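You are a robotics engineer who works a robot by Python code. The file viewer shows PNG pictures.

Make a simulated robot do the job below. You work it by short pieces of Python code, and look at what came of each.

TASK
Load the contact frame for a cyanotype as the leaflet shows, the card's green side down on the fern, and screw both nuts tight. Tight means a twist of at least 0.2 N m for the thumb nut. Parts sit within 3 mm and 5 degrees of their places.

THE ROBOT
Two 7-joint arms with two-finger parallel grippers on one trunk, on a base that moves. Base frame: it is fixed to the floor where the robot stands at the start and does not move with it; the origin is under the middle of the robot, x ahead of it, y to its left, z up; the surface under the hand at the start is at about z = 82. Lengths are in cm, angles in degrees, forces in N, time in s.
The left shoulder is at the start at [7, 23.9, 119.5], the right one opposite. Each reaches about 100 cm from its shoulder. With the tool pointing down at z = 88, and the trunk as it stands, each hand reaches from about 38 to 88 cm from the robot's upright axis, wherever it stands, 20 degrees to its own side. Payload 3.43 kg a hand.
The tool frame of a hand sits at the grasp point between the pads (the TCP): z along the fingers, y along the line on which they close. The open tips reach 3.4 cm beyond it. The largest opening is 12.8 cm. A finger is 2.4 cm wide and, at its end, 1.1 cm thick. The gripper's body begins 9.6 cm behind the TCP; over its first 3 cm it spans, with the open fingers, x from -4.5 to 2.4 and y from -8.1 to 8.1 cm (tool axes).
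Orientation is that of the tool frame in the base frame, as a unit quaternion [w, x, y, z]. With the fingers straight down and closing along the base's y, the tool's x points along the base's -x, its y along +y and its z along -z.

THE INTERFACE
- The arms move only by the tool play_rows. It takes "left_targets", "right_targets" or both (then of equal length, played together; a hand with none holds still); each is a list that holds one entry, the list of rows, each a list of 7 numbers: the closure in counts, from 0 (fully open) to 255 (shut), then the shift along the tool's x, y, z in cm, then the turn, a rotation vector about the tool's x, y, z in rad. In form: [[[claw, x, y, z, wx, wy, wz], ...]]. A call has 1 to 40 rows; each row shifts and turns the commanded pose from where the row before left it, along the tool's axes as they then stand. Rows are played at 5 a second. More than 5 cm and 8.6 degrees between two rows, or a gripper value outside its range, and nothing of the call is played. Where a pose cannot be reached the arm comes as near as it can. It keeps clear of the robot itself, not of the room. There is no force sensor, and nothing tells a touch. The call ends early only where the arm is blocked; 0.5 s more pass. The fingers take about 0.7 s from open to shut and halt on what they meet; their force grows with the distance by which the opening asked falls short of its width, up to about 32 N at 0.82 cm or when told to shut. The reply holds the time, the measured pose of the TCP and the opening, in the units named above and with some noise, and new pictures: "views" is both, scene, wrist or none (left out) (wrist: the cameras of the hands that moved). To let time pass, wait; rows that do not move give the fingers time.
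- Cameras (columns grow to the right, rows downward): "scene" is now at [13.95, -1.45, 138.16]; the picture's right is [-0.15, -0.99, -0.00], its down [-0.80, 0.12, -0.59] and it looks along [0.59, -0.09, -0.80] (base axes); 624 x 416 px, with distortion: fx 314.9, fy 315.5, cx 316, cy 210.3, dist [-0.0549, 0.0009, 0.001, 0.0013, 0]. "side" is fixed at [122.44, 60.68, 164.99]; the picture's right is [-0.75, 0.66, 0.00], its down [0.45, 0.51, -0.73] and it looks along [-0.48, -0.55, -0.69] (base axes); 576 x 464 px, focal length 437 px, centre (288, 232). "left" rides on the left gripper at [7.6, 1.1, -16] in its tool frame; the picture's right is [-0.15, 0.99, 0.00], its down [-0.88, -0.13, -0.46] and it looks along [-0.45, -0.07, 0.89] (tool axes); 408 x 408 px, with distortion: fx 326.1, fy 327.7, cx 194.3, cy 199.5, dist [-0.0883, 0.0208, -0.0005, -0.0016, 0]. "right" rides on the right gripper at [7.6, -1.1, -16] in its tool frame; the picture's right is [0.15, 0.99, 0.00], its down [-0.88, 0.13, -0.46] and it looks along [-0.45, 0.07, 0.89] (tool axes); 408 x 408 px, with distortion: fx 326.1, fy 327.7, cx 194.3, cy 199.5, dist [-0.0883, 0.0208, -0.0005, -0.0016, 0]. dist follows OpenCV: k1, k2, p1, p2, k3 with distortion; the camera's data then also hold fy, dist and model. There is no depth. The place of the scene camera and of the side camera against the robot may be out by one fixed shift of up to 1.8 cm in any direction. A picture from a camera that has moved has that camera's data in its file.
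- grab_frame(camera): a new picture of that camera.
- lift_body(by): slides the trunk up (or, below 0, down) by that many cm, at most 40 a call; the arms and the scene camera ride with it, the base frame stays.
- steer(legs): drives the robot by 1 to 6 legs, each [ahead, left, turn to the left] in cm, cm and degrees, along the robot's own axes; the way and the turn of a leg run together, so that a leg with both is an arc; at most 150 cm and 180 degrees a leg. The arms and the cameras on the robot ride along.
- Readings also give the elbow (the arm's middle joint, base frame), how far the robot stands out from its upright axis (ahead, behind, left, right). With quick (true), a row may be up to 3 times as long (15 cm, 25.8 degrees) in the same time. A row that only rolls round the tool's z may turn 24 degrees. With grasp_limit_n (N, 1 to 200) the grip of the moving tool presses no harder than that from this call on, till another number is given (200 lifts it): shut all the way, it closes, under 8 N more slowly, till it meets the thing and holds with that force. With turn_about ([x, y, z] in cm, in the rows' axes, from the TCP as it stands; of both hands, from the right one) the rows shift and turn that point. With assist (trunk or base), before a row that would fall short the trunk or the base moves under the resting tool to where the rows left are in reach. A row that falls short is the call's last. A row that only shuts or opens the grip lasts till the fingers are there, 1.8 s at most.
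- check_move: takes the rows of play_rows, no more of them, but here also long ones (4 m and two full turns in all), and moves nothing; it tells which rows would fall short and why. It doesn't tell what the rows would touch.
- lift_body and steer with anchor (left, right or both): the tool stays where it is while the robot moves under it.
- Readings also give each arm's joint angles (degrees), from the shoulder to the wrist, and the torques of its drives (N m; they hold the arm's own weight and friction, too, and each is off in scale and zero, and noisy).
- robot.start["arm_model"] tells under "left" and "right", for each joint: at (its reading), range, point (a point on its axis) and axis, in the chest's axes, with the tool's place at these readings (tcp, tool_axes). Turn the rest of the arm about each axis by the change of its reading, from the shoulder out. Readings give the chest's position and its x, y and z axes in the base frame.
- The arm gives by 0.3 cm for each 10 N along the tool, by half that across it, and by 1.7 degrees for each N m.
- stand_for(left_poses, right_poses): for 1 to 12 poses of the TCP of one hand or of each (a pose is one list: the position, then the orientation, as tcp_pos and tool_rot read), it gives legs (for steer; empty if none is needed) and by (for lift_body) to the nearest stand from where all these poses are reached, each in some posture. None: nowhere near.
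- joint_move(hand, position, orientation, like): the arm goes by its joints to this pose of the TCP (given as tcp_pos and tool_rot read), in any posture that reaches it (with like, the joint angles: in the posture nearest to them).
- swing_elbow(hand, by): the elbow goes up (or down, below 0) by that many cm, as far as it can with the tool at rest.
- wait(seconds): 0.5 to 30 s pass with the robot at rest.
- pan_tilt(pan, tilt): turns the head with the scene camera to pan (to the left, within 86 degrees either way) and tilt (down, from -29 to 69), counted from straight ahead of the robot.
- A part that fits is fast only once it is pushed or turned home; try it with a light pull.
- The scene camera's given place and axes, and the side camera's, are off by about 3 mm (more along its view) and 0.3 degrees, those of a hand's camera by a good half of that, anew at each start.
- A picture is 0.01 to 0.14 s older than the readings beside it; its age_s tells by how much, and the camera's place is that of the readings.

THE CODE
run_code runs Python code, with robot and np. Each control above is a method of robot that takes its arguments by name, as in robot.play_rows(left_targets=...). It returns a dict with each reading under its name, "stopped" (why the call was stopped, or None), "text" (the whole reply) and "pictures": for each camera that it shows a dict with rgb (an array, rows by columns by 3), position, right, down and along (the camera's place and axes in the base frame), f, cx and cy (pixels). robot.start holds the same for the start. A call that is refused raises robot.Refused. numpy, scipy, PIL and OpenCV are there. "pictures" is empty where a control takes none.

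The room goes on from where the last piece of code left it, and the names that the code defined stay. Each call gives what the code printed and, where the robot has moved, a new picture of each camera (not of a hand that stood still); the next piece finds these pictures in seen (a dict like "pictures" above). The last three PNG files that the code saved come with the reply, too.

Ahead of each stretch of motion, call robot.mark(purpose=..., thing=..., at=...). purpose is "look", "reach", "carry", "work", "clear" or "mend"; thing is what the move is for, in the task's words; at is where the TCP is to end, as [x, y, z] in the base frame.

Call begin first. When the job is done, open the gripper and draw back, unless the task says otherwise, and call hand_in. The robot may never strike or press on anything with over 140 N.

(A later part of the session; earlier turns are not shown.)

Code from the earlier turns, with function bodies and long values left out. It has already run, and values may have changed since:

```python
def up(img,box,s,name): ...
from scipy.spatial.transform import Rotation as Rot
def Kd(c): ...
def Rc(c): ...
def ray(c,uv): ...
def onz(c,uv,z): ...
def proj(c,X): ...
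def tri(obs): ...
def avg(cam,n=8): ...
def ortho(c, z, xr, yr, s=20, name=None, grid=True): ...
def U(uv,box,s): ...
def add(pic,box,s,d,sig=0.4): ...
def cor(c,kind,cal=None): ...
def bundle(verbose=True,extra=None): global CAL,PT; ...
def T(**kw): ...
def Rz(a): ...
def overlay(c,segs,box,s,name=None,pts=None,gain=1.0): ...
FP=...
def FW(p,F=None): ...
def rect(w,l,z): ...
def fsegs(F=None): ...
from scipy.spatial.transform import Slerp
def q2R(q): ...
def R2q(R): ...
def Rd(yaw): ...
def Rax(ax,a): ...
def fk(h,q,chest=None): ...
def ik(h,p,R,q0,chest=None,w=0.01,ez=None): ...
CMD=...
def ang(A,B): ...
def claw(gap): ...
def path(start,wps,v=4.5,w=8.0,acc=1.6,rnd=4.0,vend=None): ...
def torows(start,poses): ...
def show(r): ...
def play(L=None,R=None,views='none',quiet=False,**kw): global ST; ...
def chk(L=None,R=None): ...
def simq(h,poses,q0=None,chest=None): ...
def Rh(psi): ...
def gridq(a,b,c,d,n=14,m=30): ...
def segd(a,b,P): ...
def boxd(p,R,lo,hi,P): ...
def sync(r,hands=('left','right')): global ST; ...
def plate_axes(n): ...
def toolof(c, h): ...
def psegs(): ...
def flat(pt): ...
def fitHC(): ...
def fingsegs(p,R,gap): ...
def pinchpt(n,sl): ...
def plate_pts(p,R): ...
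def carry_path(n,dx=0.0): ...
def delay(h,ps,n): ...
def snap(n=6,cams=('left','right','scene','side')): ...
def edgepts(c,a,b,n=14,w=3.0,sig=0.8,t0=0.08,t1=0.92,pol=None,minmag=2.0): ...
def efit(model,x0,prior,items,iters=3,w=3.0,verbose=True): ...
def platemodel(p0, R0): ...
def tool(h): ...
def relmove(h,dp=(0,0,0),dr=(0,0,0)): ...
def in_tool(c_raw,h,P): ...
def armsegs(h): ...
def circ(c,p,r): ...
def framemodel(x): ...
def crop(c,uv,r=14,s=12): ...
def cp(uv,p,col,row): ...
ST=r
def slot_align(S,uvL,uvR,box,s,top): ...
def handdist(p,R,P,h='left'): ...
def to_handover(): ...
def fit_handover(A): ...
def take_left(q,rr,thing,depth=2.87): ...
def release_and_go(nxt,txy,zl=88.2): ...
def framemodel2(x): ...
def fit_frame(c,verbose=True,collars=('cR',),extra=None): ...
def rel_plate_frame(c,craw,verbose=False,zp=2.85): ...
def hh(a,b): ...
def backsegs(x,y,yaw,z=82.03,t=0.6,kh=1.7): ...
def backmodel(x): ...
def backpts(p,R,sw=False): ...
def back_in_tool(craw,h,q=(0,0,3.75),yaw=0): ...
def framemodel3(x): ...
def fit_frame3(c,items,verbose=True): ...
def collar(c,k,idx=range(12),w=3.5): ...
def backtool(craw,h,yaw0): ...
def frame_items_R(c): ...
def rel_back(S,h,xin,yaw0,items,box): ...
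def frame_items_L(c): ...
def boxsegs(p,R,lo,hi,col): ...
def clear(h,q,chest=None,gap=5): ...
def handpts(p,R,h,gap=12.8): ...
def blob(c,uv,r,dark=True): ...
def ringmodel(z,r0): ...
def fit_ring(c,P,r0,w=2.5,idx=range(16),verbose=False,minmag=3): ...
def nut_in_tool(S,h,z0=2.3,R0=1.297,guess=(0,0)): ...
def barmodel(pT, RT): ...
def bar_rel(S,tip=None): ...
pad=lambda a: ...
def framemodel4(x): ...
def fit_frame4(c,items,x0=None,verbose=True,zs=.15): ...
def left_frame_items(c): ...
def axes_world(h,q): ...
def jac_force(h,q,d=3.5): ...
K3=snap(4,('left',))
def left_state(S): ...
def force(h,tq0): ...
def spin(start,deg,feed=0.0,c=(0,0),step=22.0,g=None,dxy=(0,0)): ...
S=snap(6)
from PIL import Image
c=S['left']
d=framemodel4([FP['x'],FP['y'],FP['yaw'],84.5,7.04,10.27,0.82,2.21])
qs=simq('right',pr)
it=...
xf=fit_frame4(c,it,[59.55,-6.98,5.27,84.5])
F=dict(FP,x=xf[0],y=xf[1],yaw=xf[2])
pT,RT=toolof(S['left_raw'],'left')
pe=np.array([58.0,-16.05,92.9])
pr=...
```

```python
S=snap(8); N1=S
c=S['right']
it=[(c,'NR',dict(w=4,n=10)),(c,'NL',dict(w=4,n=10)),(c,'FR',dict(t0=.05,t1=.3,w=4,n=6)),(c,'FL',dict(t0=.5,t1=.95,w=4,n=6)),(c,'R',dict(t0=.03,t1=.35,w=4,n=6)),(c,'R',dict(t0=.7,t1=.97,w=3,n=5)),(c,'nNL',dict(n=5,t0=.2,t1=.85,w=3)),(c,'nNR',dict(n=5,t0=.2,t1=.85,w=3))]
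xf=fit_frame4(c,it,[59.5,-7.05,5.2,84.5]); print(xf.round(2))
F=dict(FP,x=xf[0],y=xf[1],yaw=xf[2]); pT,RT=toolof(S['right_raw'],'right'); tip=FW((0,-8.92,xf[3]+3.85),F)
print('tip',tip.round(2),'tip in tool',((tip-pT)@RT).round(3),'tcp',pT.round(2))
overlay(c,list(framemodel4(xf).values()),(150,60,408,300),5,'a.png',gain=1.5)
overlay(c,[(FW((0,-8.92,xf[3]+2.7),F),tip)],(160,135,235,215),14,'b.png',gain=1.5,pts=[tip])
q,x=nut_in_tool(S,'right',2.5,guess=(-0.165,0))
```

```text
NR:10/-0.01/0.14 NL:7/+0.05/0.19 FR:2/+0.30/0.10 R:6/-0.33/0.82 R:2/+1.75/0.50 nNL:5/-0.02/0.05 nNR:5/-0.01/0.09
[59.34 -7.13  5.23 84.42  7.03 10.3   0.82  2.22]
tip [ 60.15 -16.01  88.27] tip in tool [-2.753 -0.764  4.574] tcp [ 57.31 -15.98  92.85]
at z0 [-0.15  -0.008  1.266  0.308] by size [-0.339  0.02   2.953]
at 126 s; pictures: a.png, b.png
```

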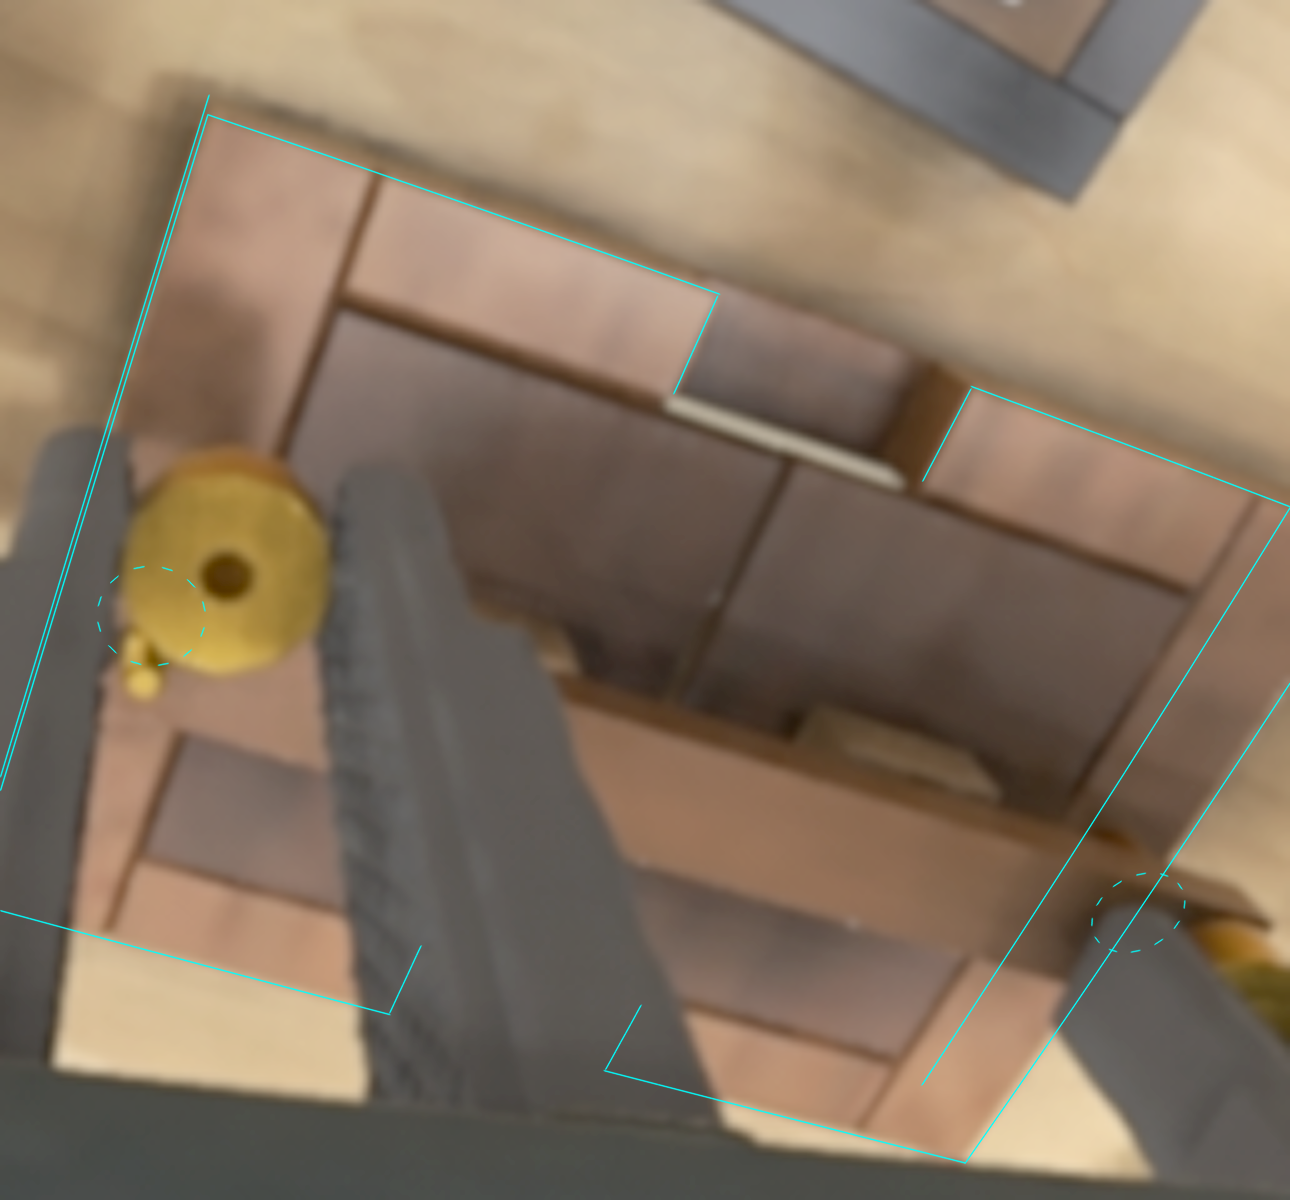

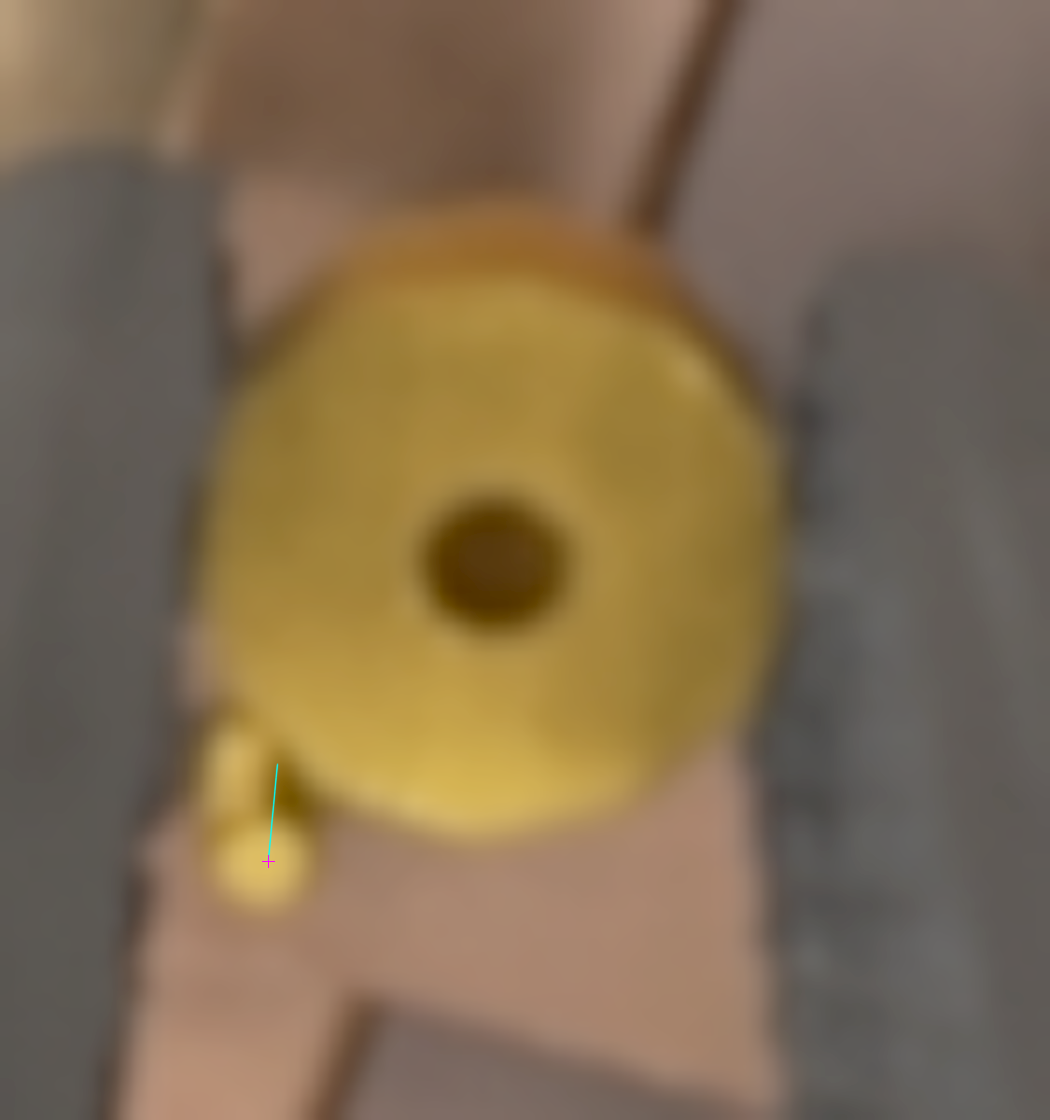

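```python
p,R=relmove('right',(-2.62,-0.785,0.45))
pr=path(CMD['right'],[(p,R,None)],v=1.5)
robot.mark(purpose='carry',thing='thumb nut (near one) onto the right stud',at=list(p.round(1)))
r=play(R=pr)
S=snap(8); N2=S
def right_state(S,save=True):
    c=S['right']
    it=[(c,'NR',dict(w=3,n=10)),(c,'NL',dict(w=3,n=10)),(c,'FR',dict(t0=.05,t1=.3,w=3,n=6)),(c,'FL',dict(t0=.1,t1=.9,w=3,n=8)),(c,'R',dict(t0=.03,t1=.35,w=3,n=6)),(c,'nNL',dict(n=5,t0=.2,t1=.85,w=3)),(c,'nNR',dict(n=5,t0=.2,t1=.85,w=3)),(c,'nFL',dict(n=5,t0=.2,t1=.85,w=3))]
    xf=fit_frame4(c,it,[59.4,-7.1,5.2,84.45]); print(xf.round(2))
    F=dict(FP,x=xf[0],y=xf[1],yaw=xf[2]); pT,RT=toolof(S['right_raw'],'right'); tip=FW((0,-8.92,xf[3]+3.85),F)
    print('tip',tip.round(2),'tip in tool',((tip-pT)@RT).round(3),'tcp',pT.round(2))
    if save: overlay(c,list(framemodel4(xf).values()),(150,40,408,300),5,'a.png',gain=1.5)
    return xf
xf=right_state(N1,False); xf=right_state(S)
q,x=nut_in_tool(S,'right',2.5,guess=(-0.165,0))
```

```text
left [58.75  1.85 91.71] err [0.1  0.26 0.26] [-0.22 -0.13  0.21] gap 2.34 q [92.3, 12.1, -119.7, 92.4, -89.2, 60.5, -90.2] elb [49.46, 30.08, 132.25] tq [22.98, -1.36, 8.48, -1.07, 0.22, -0.68, 0.02]
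right [ 60.22 -16.04  92.2 ] err [-0.51  0.09 -0.25] [ 0.1   0.13 -0.05] gap 2.48 q [78.7, 33.3, -97.6, 97.9, -101.6, 77.7, -128.5] elb [43.63, -44.74, 124.3] tq [26.64, -0.93, 10.25, -0.5, 0.08, -0.3, -0.29]
t 127.5 stopped None chest [0.62, 0.07, 131.71]
NR:10/-0.05/0.14 NL:7/-0.10/0.23 FR:2/+0.36/0.15 FL:4/+0.28/1.16 R:6/-0.08/0.85 nNL:5/-0.09/0.05 nNR:5/+0.00/0.07
[59.34 -7.15  5.15 84.46  7.04 10.31  0.82  2.21]
tip [ 60.14 -16.04  88.31] tip in tool [-2.737 -0.789  4.532] tcp [ 57.31 -15.98  92.85]
NR:9/-0.01/0.14 NL:4/-0.05/0.15 FR:4/+0.07/0.15 FL:8/-0.02/0.14 R:6/-0.02/0.30 nNL:5/-0.10/0.04 nNR:5/-0.10/0.13 nFL:5/+0.00/1.08
[59.5  -6.98  5.11 84.38  7.03 10.33  0.82  2.22]
tip [ 60.29 -15.87  88.23] tip in tool [-0.104  0.018  4.086] tcp [ 60.21 -15.92  92.32]
at z0 [-0.153 -0.007  1.271  0.309] by size [-0.31   0.017  2.874]
at 127 s; pictures: scene, right, side, a.png
```

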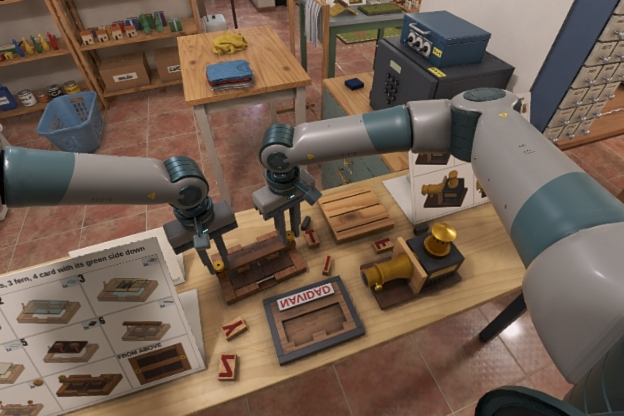

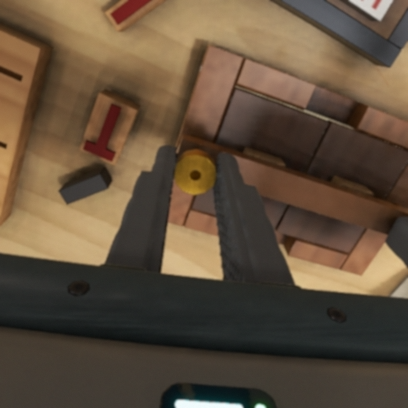

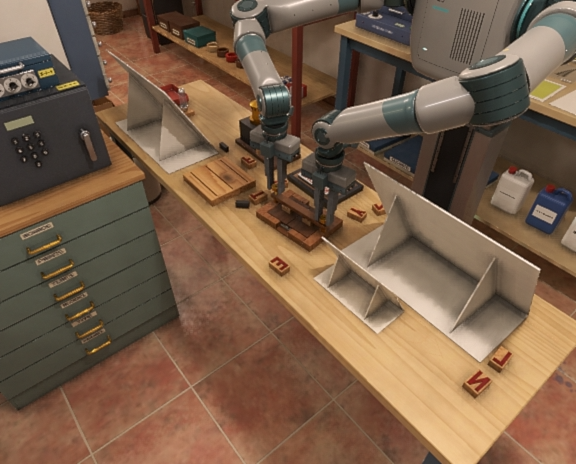

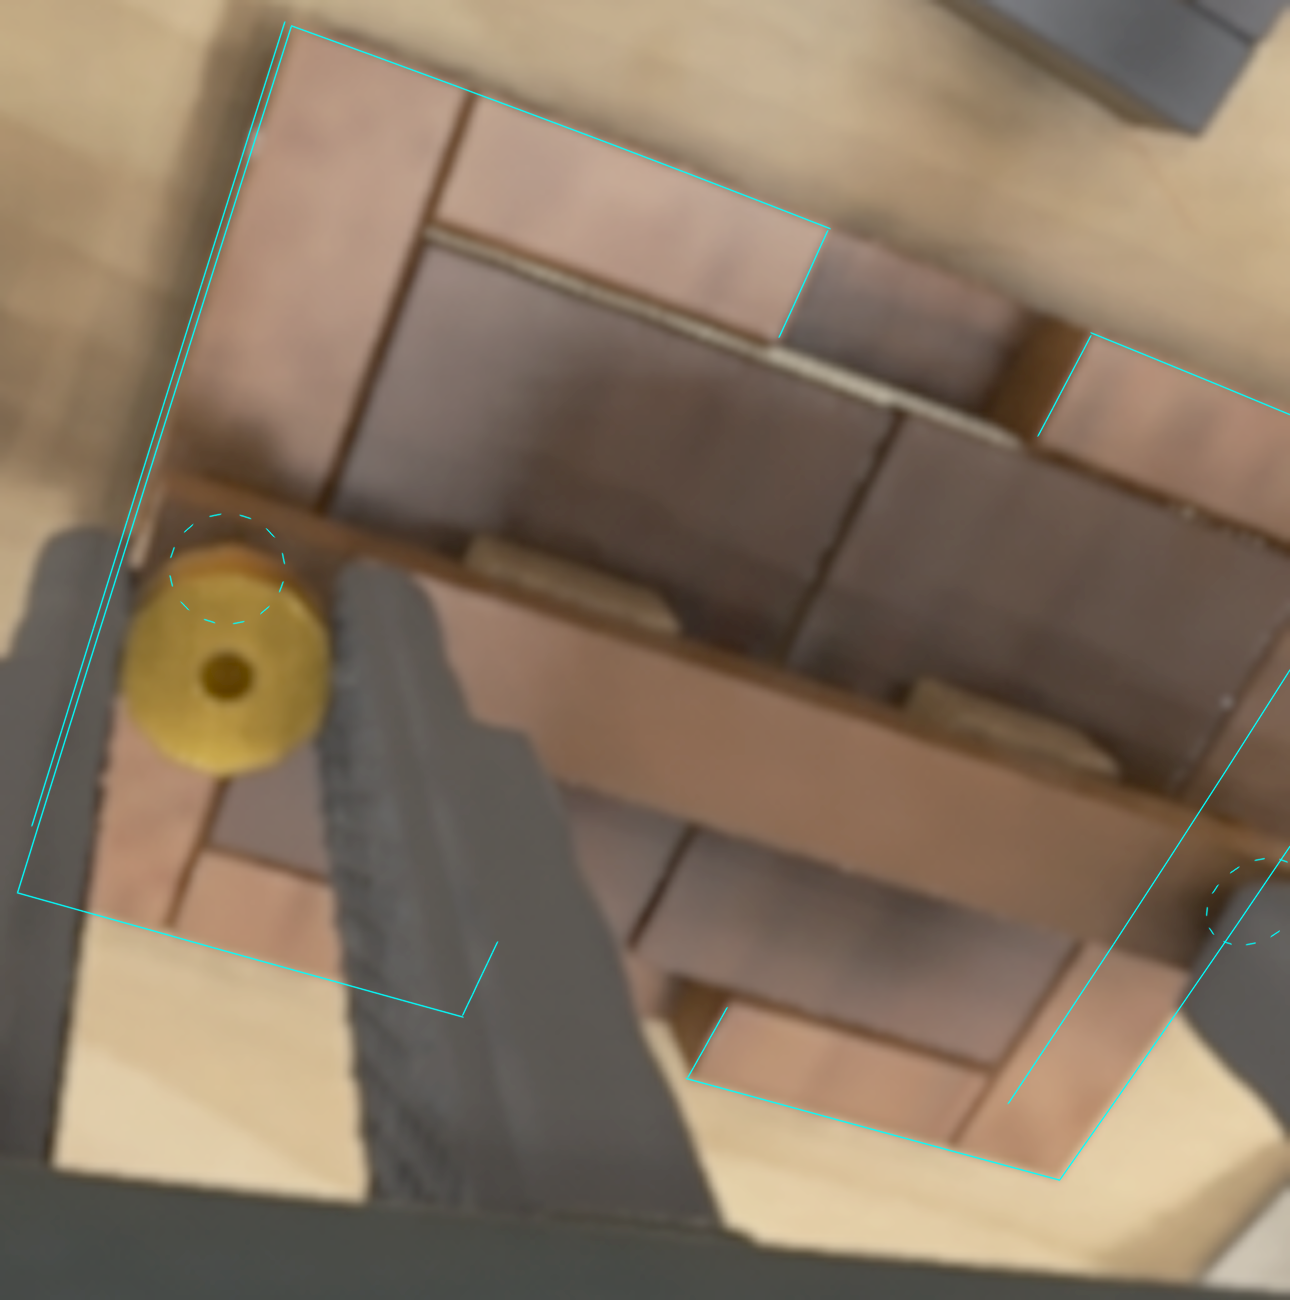

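```python
TQR=np.array(ST['right_joint torques'][:6]); TQR[4:]=[0.13,-0.32]
p,R=relmove('right',(0,0,0.75))
pr=path(CMD['right'],[(p,R,None)],v=0.22)
robot.mark(purpose='carry',thing='thumb nut (near one) onto the right stud',at=[60.2,-16.0,91.6])
r=play(R=pr); print(force('right',TQR))
S=snap(8); N3=S
xf=right_state(S)
q,x=nut_in_tool(S,'right',2.5,guess=(-0.165,0))
```

```text
left [58.65  1.71 91.55] err [0.   0.12 0.1 ] [-0.21 -0.25  0.21] gap 2.34 q [92.3, 12.0, -119.7, 92.4, -89.3, 60.4, -90.1] elb [49.46, 30.08, 132.25] tq [24.24, -1.06, 6.45, -1.84, 0.18, -0.27, 0.03]
right [ 60.47 -15.99  91.43] err [-0.26  0.14 -0.27] [ 0.2   0.26 -0.05] gap 2.47 q [78.0, 33.1, -97.8, 97.1, -102.0, 77.0, -129.0] elb [43.85, -44.6, 123.53] tq [27.56, 0.69, 10.35, -1.09, -0.26, -0.12, -0.37]
t 128.7 stopped None chest [0.61, 0.08, 131.71]
[-1.1  1.3 -0.7]
NR:9/+0.00/0.17 NL:3/-0.09/0.09 FR:4/-0.08/0.17 FL:8/-0.01/0.14 R:6/-0.10/0.46 nNL:5/-0.11/0.04 nNR:5/-0.00/0.11 nFL:4/-0.05/0.19
[59.37 -7.13  5.28 84.54  7.04 10.34  0.82  2.22]
tip [ 60.19 -16.01  88.39] tip in tool [-0.048  0.015  3.215] tcp [ 60.16 -16.04  91.6 ]
at z0 [-0.126 -0.005  1.266  0.31 ] by size [-0.312  0.024  2.947]
at 129 s; pictures: scene, right, side, a.png
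```

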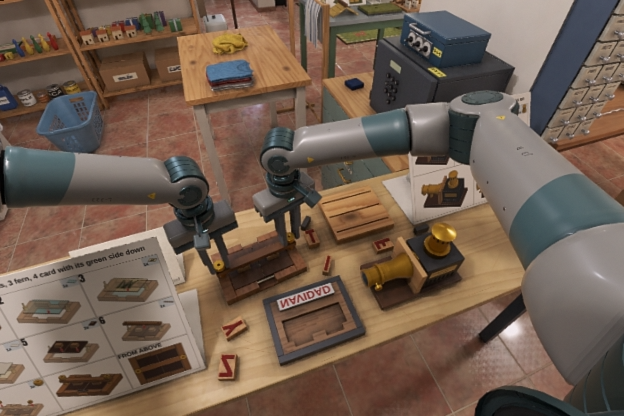

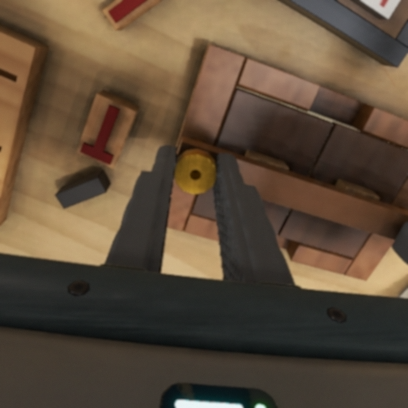

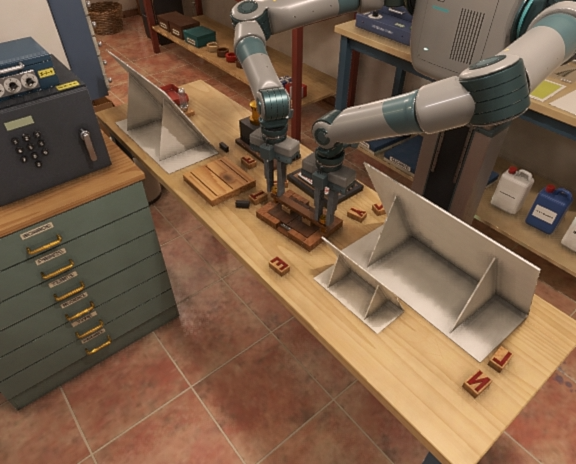

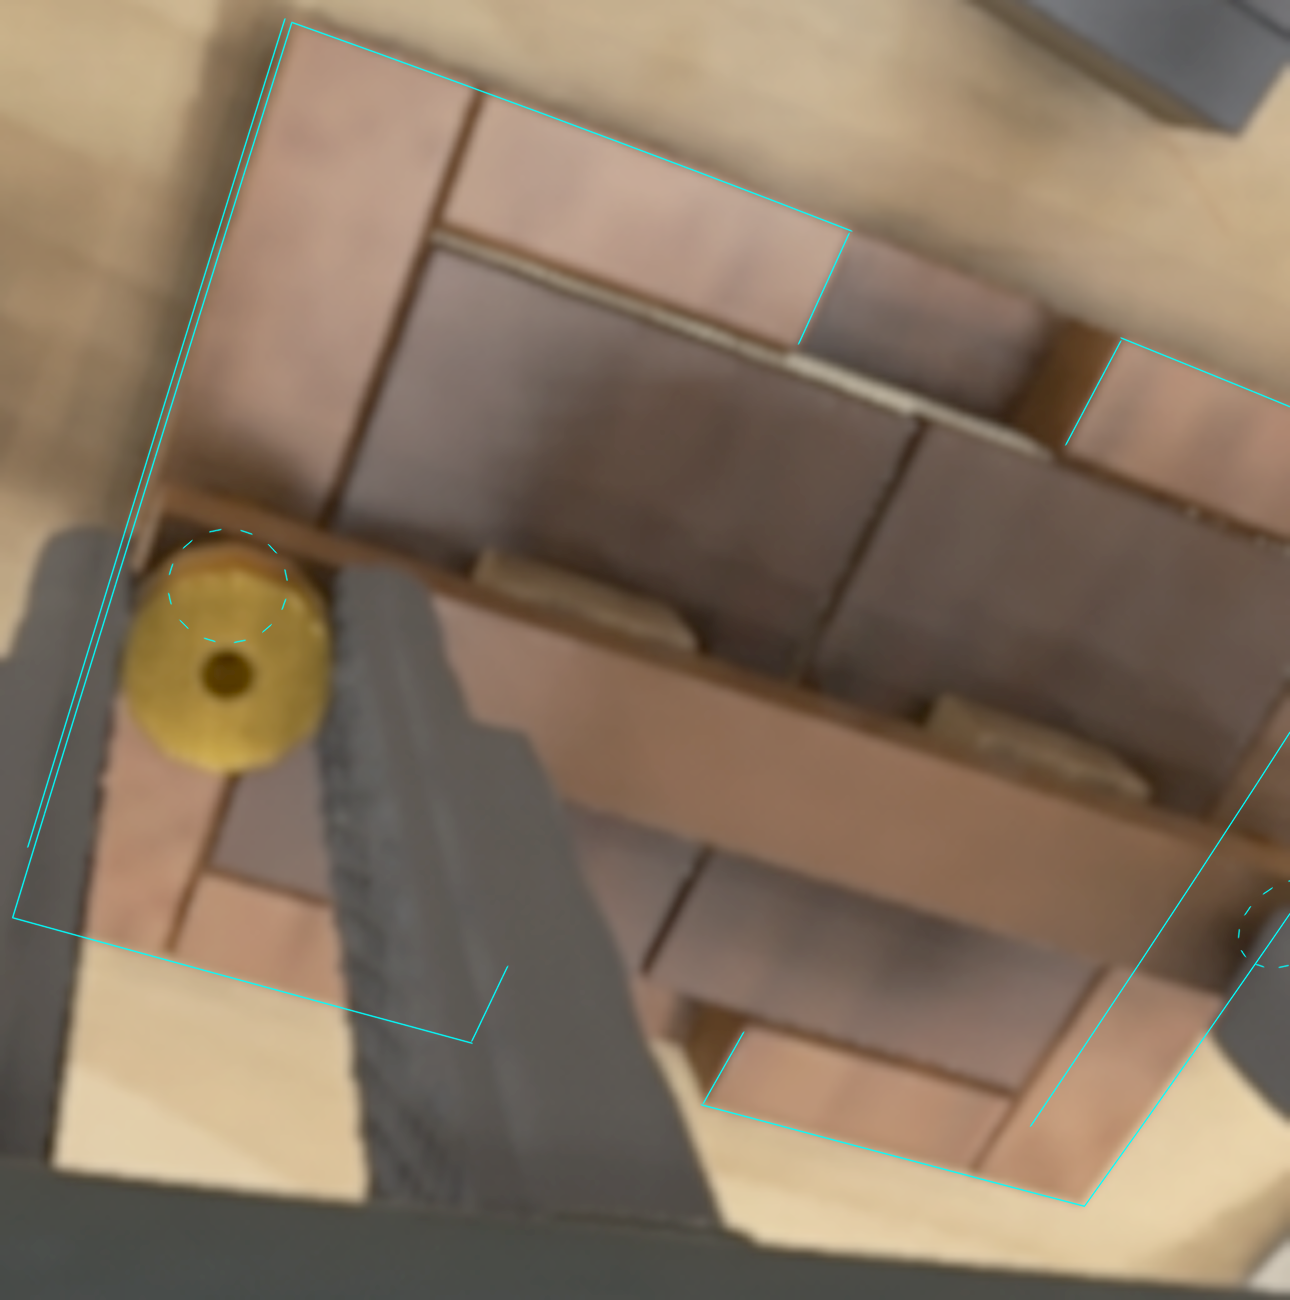

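```python
def hold(ps,n,g=None):
    p,R,g0=ps; return [(p,R,g0 if g is None else g)]*n
def hhmin(L,R):
    n=max(len(L),len(R)); L=list(L)+[L[-1]]*(n-len(L)); R=list(R)+[R[-1]]*(n-len(R)); out=[]
    def g(ps): return (ps[0],ps[1],min(ps[2],claw(2.4)))
    for i in range(n):
        out.append(hh(g(L[i]),g(R[i])))
        if i+1<n:
            m=lambda A:((A[i][0]+A[i+1][0])/2,Slerp([0,1],Rot.from_matrix([A[i][1],A[i+1][1]]))(0.5).as_matrix(),A[i][2])
            out.append(hh(g(m(L)),g(m(R))))
    return np.array(out)
GO=claw(3.7)
Lb=hold(CMD['left'],2,GO); Lb+=spin(Lb[-1],240,0.0,c=(0,0),step=23)
R0=[(CMD['right'][0]-[0,0,0.08*k],CMD['right'][1],255) for k in (1,2)]
Rs=spin(R0[-1],-270,0.12,c=(-0.11,0),step=22)
for d in range(0,14):
    Rr=hold(CMD['right'],d)+R0+Rs
    print(d,hhmin(Lb,Rr).min(),end=' | ')
print(len(Lb),len(Rs))
```

```text
0 0.2 | 1 1.9 | 2 1.0 | 3 1.0 | 4 1.0 | 5 1.1 | 6 0.9 | 7 0.9 | 8 0.8 | 9 0.8 | 10 0.8 | 11 0.8 | 12 0.8 | 13 0.8 | 14 14
at 129 s; pictures: none, as the robot has not moved
```

```python
def yawof(R): return np.degrees(np.arctan2(-R[1,0],-R[0,0]))
print([round(yawof(p[1])) for p in Lb]); print([round(yawof(p[1])) for p in Rs])
pl=CMD['left'][0]; prr=CMD['right'][0]; print(pl,prr)
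ys=list(range(45,-300,-15))
print('    ',' '.join(f'{y:4d}' for y in ys))
for yl in range(-20,271,15):
    print(f'{yl:4d}',' '.join(f'{hh((np.array([58.65,1.7,91.55]),Rd(yl),claw(3.7)),(np.array([60.25,-16.03,91.4]),Rd(y),claw(3.7))):4.1f}' for y in ys))
```

```text
[10, 10, 21, 43, 65, 86, 108, 130, 152, 174, -165, -143, -121, -110]
[5, -16, -37, -58, -78, -99, -120, -141, -162, 178, 157, 136, 115, 105]
[58.64799953  1.59412599 91.45      ] [ 60.73389862 -16.13014588  91.7       ]
       45   30   15    0  -15  -30  -45  -60  -75  -90 -105 -120 -135 -150 -165 -180 -195 -210 -225 -240 -255 -270 -285
 -20  4.4  3.6  4.0  4.0  3.7  4.6  4.9  2.8  1.2  1.0  1.9  4.2  4.4  3.6  4.0  4.0  3.7  4.6  6.0  5.7  6.1  6.0  5.7
  -5  4.7  4.0  3.8  4.2  3.8  4.0  4.5  2.5  1.6  1.1  0.8  2.8  4.7  4.0  3.8  4.2  3.8  4.0  5.2  5.9  5.9  6.3  6.0
  10  4.3  4.0  4.2  4.0  4.0  4.4  5.2  2.7  1.3  1.0  1.2  1.9  4.3  4.0  4.2  4.0  4.0  4.4  5.2  6.0  6.3  6.2  6.1
  25  4.7  3.7  3.9  3.9  3.6  4.3  5.5  4.2  1.7  0.9  1.2  2.3  4.2  3.7  3.9  3.9  3.6  4.3  5.5  5.7  5.9  6.1  5.7
  40  6.1  4.6  4.0  4.4  4.2  4.1  4.3  4.0  3.3  1.3  1.3  2.3  4.5  4.6  4.0  4.4  4.2  4.1  5.1  6.2  6.1  6.5  6.3
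  55  5.0  5.0  4.6  5.2  5.5  4.2  2.0  1.6  1.8  2.9  2.3  2.1  4.1  5.0  4.6  5.2  5.5  5.1  5.5  6.8  6.6  6.9  5.5
  70  2.6  3.0  2.6  2.9  4.3  4.0  1.5  0.6  0.6  1.4  3.5  2.9  2.6  3.0  2.6  2.9  4.3  4.5  4.5  4.8  4.5  4.5  4.4
  85  1.8  1.4  1.8  1.4  1.9  3.4  1.8  0.5  0.3  0.8  1.4  2.8  1.8  1.4  1.8  1.4  1.9  3.4  3.1  3.1  3.4  3.1  3.1
 100  1.5  1.2  1.3  1.2  1.2  1.5  3.1  1.3  0.8  0.3  0.3  0.9  1.5  1.2  1.3  1.2  1.2  1.5  2.8  2.7  3.0  2.9  2.7
 115  3.3  1.9  1.1  1.4  1.4  1.5  2.5  3.5  1.3  0.3  0.2  0.4  1.6  1.9  1.1  1.4  1.4  1.5  2.5  2.7  2.7  3.0  2.8
 130  3.9  4.2  2.8  2.0  2.4  2.3  2.2  2.9  2.7  0.9  0.3  0.2  1.3  3.3  2.8  2.0  2.4  2.3  2.2  3.6  4.0  3.9  4.3
 145  4.5  4.5  4.7  4.3  4.3  4.5  4.1  2.4  1.6  1.4  1.5  1.2  1.0  3.5  4.7  4.3  4.3  4.5  4.1  4.6  5.9  6.1  6.3
 160  4.4  3.6  4.0  4.0  3.7  4.6  4.9  2.8  1.2  1.0  1.9  3.2  3.4  3.6  4.0  4.0  3.7  4.6  6.0  5.7  6.1  6.0  5.7
 175  4.7  4.0  3.8  4.2  3.8  4.0  4.5  2.5  1.6  1.1  0.8  2.8  4.7  4.0  3.8  4.2  3.8  4.0  5.2  5.9  5.9  6.3  6.0
 190  4.3  4.0  4.2  4.0  4.0  4.4  5.2  2.7  1.3  1.0  1.2  1.9  4.3  4.0  4.2  4.0  4.0  4.4  5.2  6.0  6.3  6.2  6.1
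 205  4.7  3.7  3.9  3.9  3.6  4.3  5.5  4.2  1.7  0.9  1.2  2.3  4.2  3.7  3.9  3.9  3.6  4.3  5.5  5.7  5.9  6.1  5.7
 220  6.1  4.6  4.0  4.4  4.2  4.1  5.1  4.5  3.3  1.3  1.3  2.3  4.5  4.6  4.0  4.4  4.2  4.1  5.1  6.2  6.1  6.5  6.3
 235  6.4  6.0  5.2  5.2  5.5  5.1  5.5  4.5  3.1  2.8  2.3  2.1  4.1  6.0  5.2  5.2  5.5  5.1  5.5  6.8  7.2  7.3  7.6
 250  6.5  5.7  5.9  6.0  5.7  6.3  6.8  4.8  3.1  2.7  2.8  3.5  4.5  5.7  5.9  6.0  5.7  6.3  6.8  7.8  8.0  8.2  7.8
 265  6.8  6.1  5.9  6.3  5.9  6.1  6.6  4.5  3.4  3.0  2.6  4.1  5.9  6.1  5.9  6.3  5.9  6.1  7.2  8.0  8.0  8.4  8.0
at 129 s; pictures: none, as the robot has not moved
```

```python
def spinseq(start,degs,feeds,c=(0,0),g=None,dxy=(0,0)):
    """degs, feeds: cumulative"""
    p,R,g0=start; g=g0 if g is None else g; c=np.array([c[0],c[1],0.]); ax=p+R@c; out=[]; n=len(degs)
    for i,(d,f) in enumerate(zip(degs,feeds)):
        R2=R@Rz(-d); t=(i+1)/n; out.append((ax-R2@c+np.array([dxy[0]*t,dxy[1]*t,-f]),R2,g))
    return out
yr=np.array([13,7,-2,-14,-25,-34,-41,-45,-47,-49,-52,-58,-69,-85,-105,-127,-149,-171,-193,-215,-236,-250,-255.])
fd=np.minimum(np.arange(1,len(yr)+1)*0.06,0.15)+0.13*(15-yr)/270
Rr=spinseq(CMD['right'],yr-15,fd,c=(-0.11,0))
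Lb=hold(CMD['left'],2,GO); Lb+=spin(Lb[-1],240,0.0,c=(0,0),step=23,dxy=(0,0.05))
print(hhmin(Lb,Rr)[::2]); print(hhmin(Lb,Rr).min())
r=chk(L=Lb,R=Rr)
qs=simq('left',Lb); print([clear('left',q,gap=3.7) for q,e,J in qs])
```

```text
[4.3 4.3 3.8 4.3 4.7 3.1 2.2 2.1 4.3 3.7 4.1 4.6 3.2 2.8 3.  3.7 5.7 6.2 5.8 6.5 7.6 8.1 8.3]
2.1
every row is in reach
[(2.0, 'leaflet', 'body'), (2.0, 'leaflet', 'body'), (2.0, 'leaflet', 'body'), (2.2, 'leaflet', 'body'), (2.3, 'leaflet', 'body'), (3.4, 'leaflet', 'motor'), (3.5, 'leaflet', 'motor'), (3.5, 'leaflet', 'motor'), (3.4, 'leaflet', 'motor'), (3.4, 'leaflet', 'body'), (1.9, 'leaflet', 'body'), (2.2, 'leaflet', 'body'), (1.9, 'leaflet', 'body'), (2.7, 'leaflet', 'body')]
at 129 s; pictures: scene, side
```

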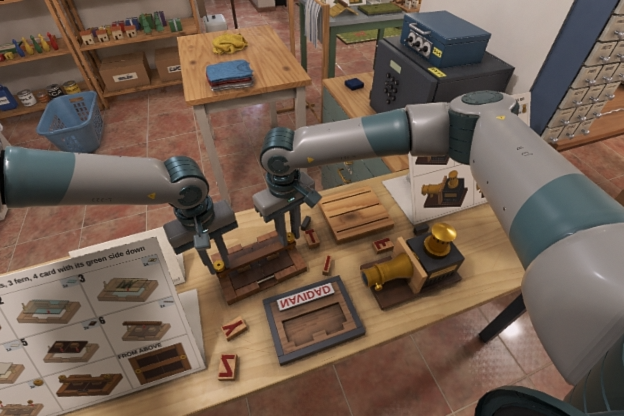

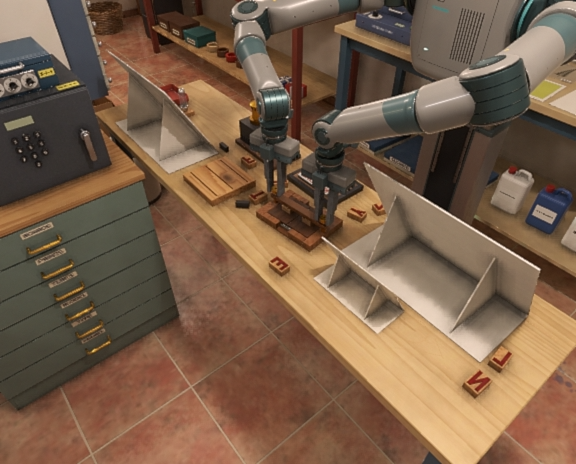

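```python
robot.mark(purpose='work',thing='screw the thumb nuts down',at=[60.3,-16.0,91.3])
r=play(L=Lb,R=Rr); print(force('right',TQR))
S=snap(8); N4=S
left_state(S); q,x=nut_in_tool(S,'left',2.5,guess=(-0.06,0))
q,x=nut_in_tool(S,'right',2.5,guess=(-0.12,0))
a=overlay(S['left'],[],(120,90,280,250),5,gain=1.4); b=overlay(S['right'],[],(120,90,280,250),5,gain=1.4)
Image.fromarray(np.hstack([a,b])).save('a.png')
```

```text
left [58.6   1.61 91.5 ] err [-0.05 -0.03  0.05] [ 0.13 -0.19 -0.04] gap 3.75 q [93.9, 11.0, -122.1, 92.4, -87.3, 58.5, 149.6] elb [49.39, 29.43, 132.96] tq [25.6, 1.06, 7.02, -1.94, -0.15, 0.01, 0.07]
right [ 60.36 -16.23  91.29] err [-0.51 -0.02 -0.13] [ 0.05  0.25 -0.14] gap 2.46 q [61.3, 31.8, -72.5, 97.0, -113.8, 94.0, 135.6] elb [40.6, -44.06, 114.12] tq [24.92, 2.71, 9.28, 0.37, -0.87, -0.1, -0.27]
t 134.4 stopped None chest [0.57, -0.13, 131.45]
[-2.6  2.5  3. ]
frame [59.75 -7.24  5.67 84.51] tip in tool [-0.037  0.157  3.104]
at z0 [-0.121  0.105  1.306  0.315] by size [-0.068  0.111  2.373]
at z0 [-0.149 -0.005  1.257  0.325] by size [-0.396  0.032  3.09 ]
at 134 s; pictures: scene, right, left, side, a.png
```

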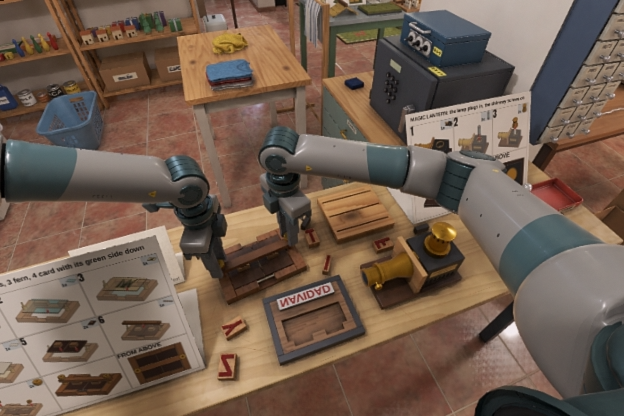

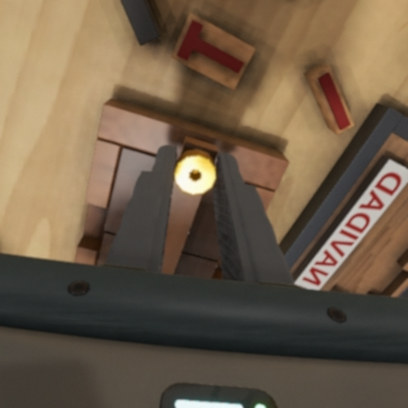

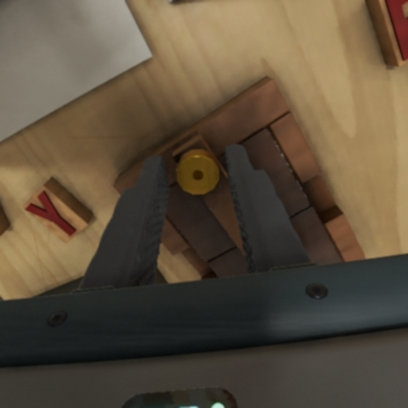

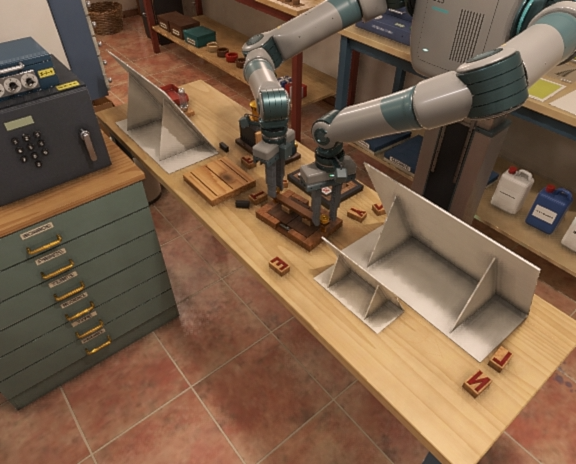

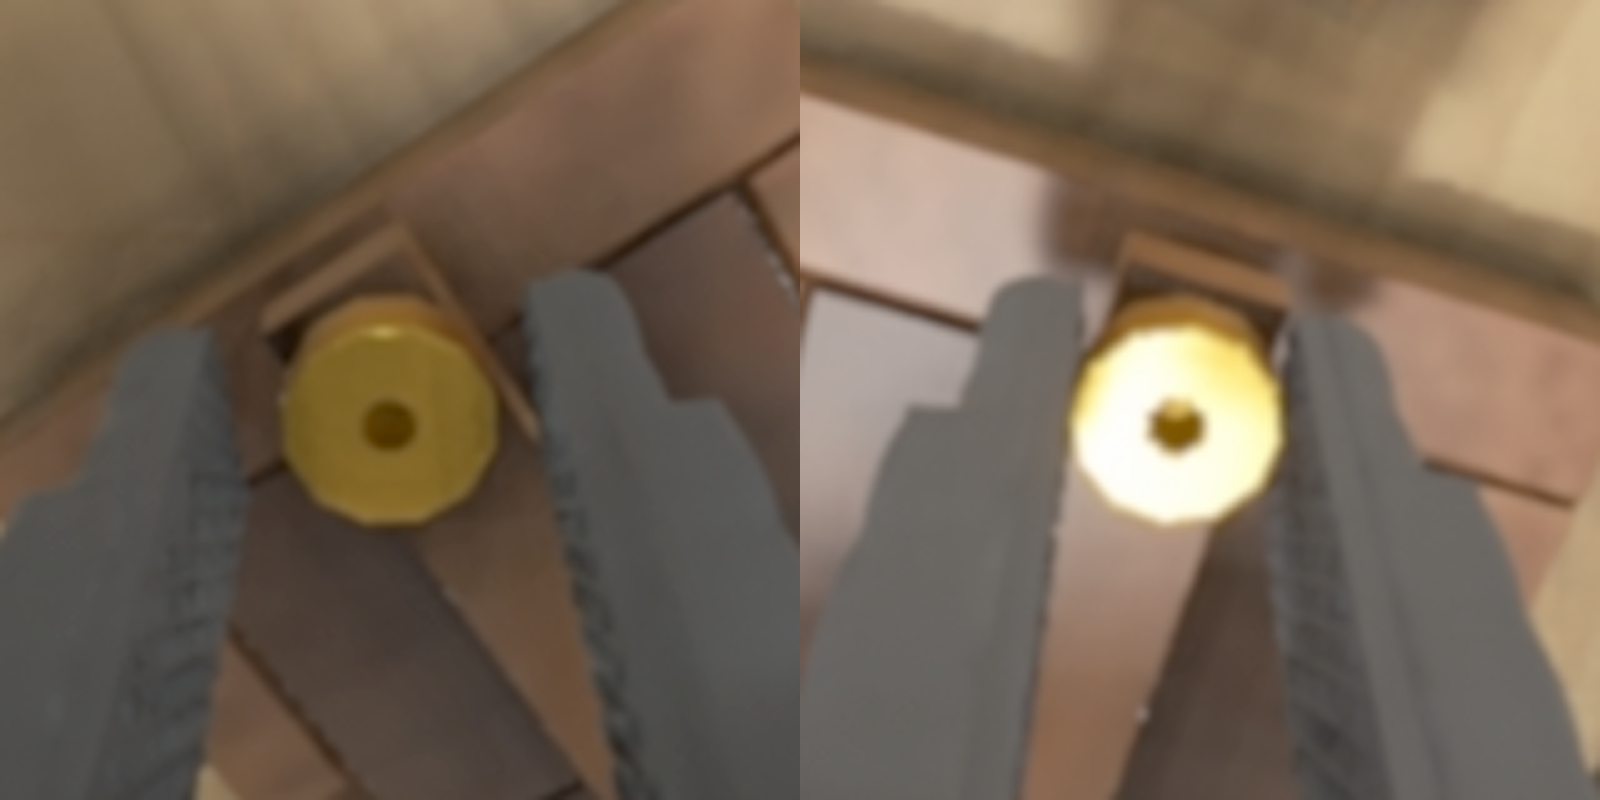

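```python
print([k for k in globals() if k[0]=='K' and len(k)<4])
for nm in ('K1','K2','K3'):
    if nm in globals():
        K=globals()[nm]; print(nm); left_state(K); nut_in_tool(K,'left',2.5,guess=(-0.06,0))
a=overlay(K3['left'],[],(160,120,240,200),10,gain=1.5); b=overlay(N4['left'],[],(160,120,240,200),10,gain=1.5)
Image.fromarray(np.hstack([a,b])).save('a.png')
print(clear('right',np.array(ST['right_joint angles']),gap=2.5))
a=overlay(N4['scene'],[],(190,200,330,310),10,'b.png',gain=1.3)
```

```text
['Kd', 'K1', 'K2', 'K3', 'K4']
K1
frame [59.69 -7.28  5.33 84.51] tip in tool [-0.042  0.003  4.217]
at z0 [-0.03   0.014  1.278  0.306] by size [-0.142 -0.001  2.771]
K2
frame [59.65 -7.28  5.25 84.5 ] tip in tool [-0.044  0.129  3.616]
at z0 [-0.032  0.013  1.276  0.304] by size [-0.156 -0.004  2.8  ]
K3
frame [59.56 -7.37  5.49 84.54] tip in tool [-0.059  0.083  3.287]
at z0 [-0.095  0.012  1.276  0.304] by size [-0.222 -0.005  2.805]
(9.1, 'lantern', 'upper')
at 134 s; pictures: a.png, b.png
```

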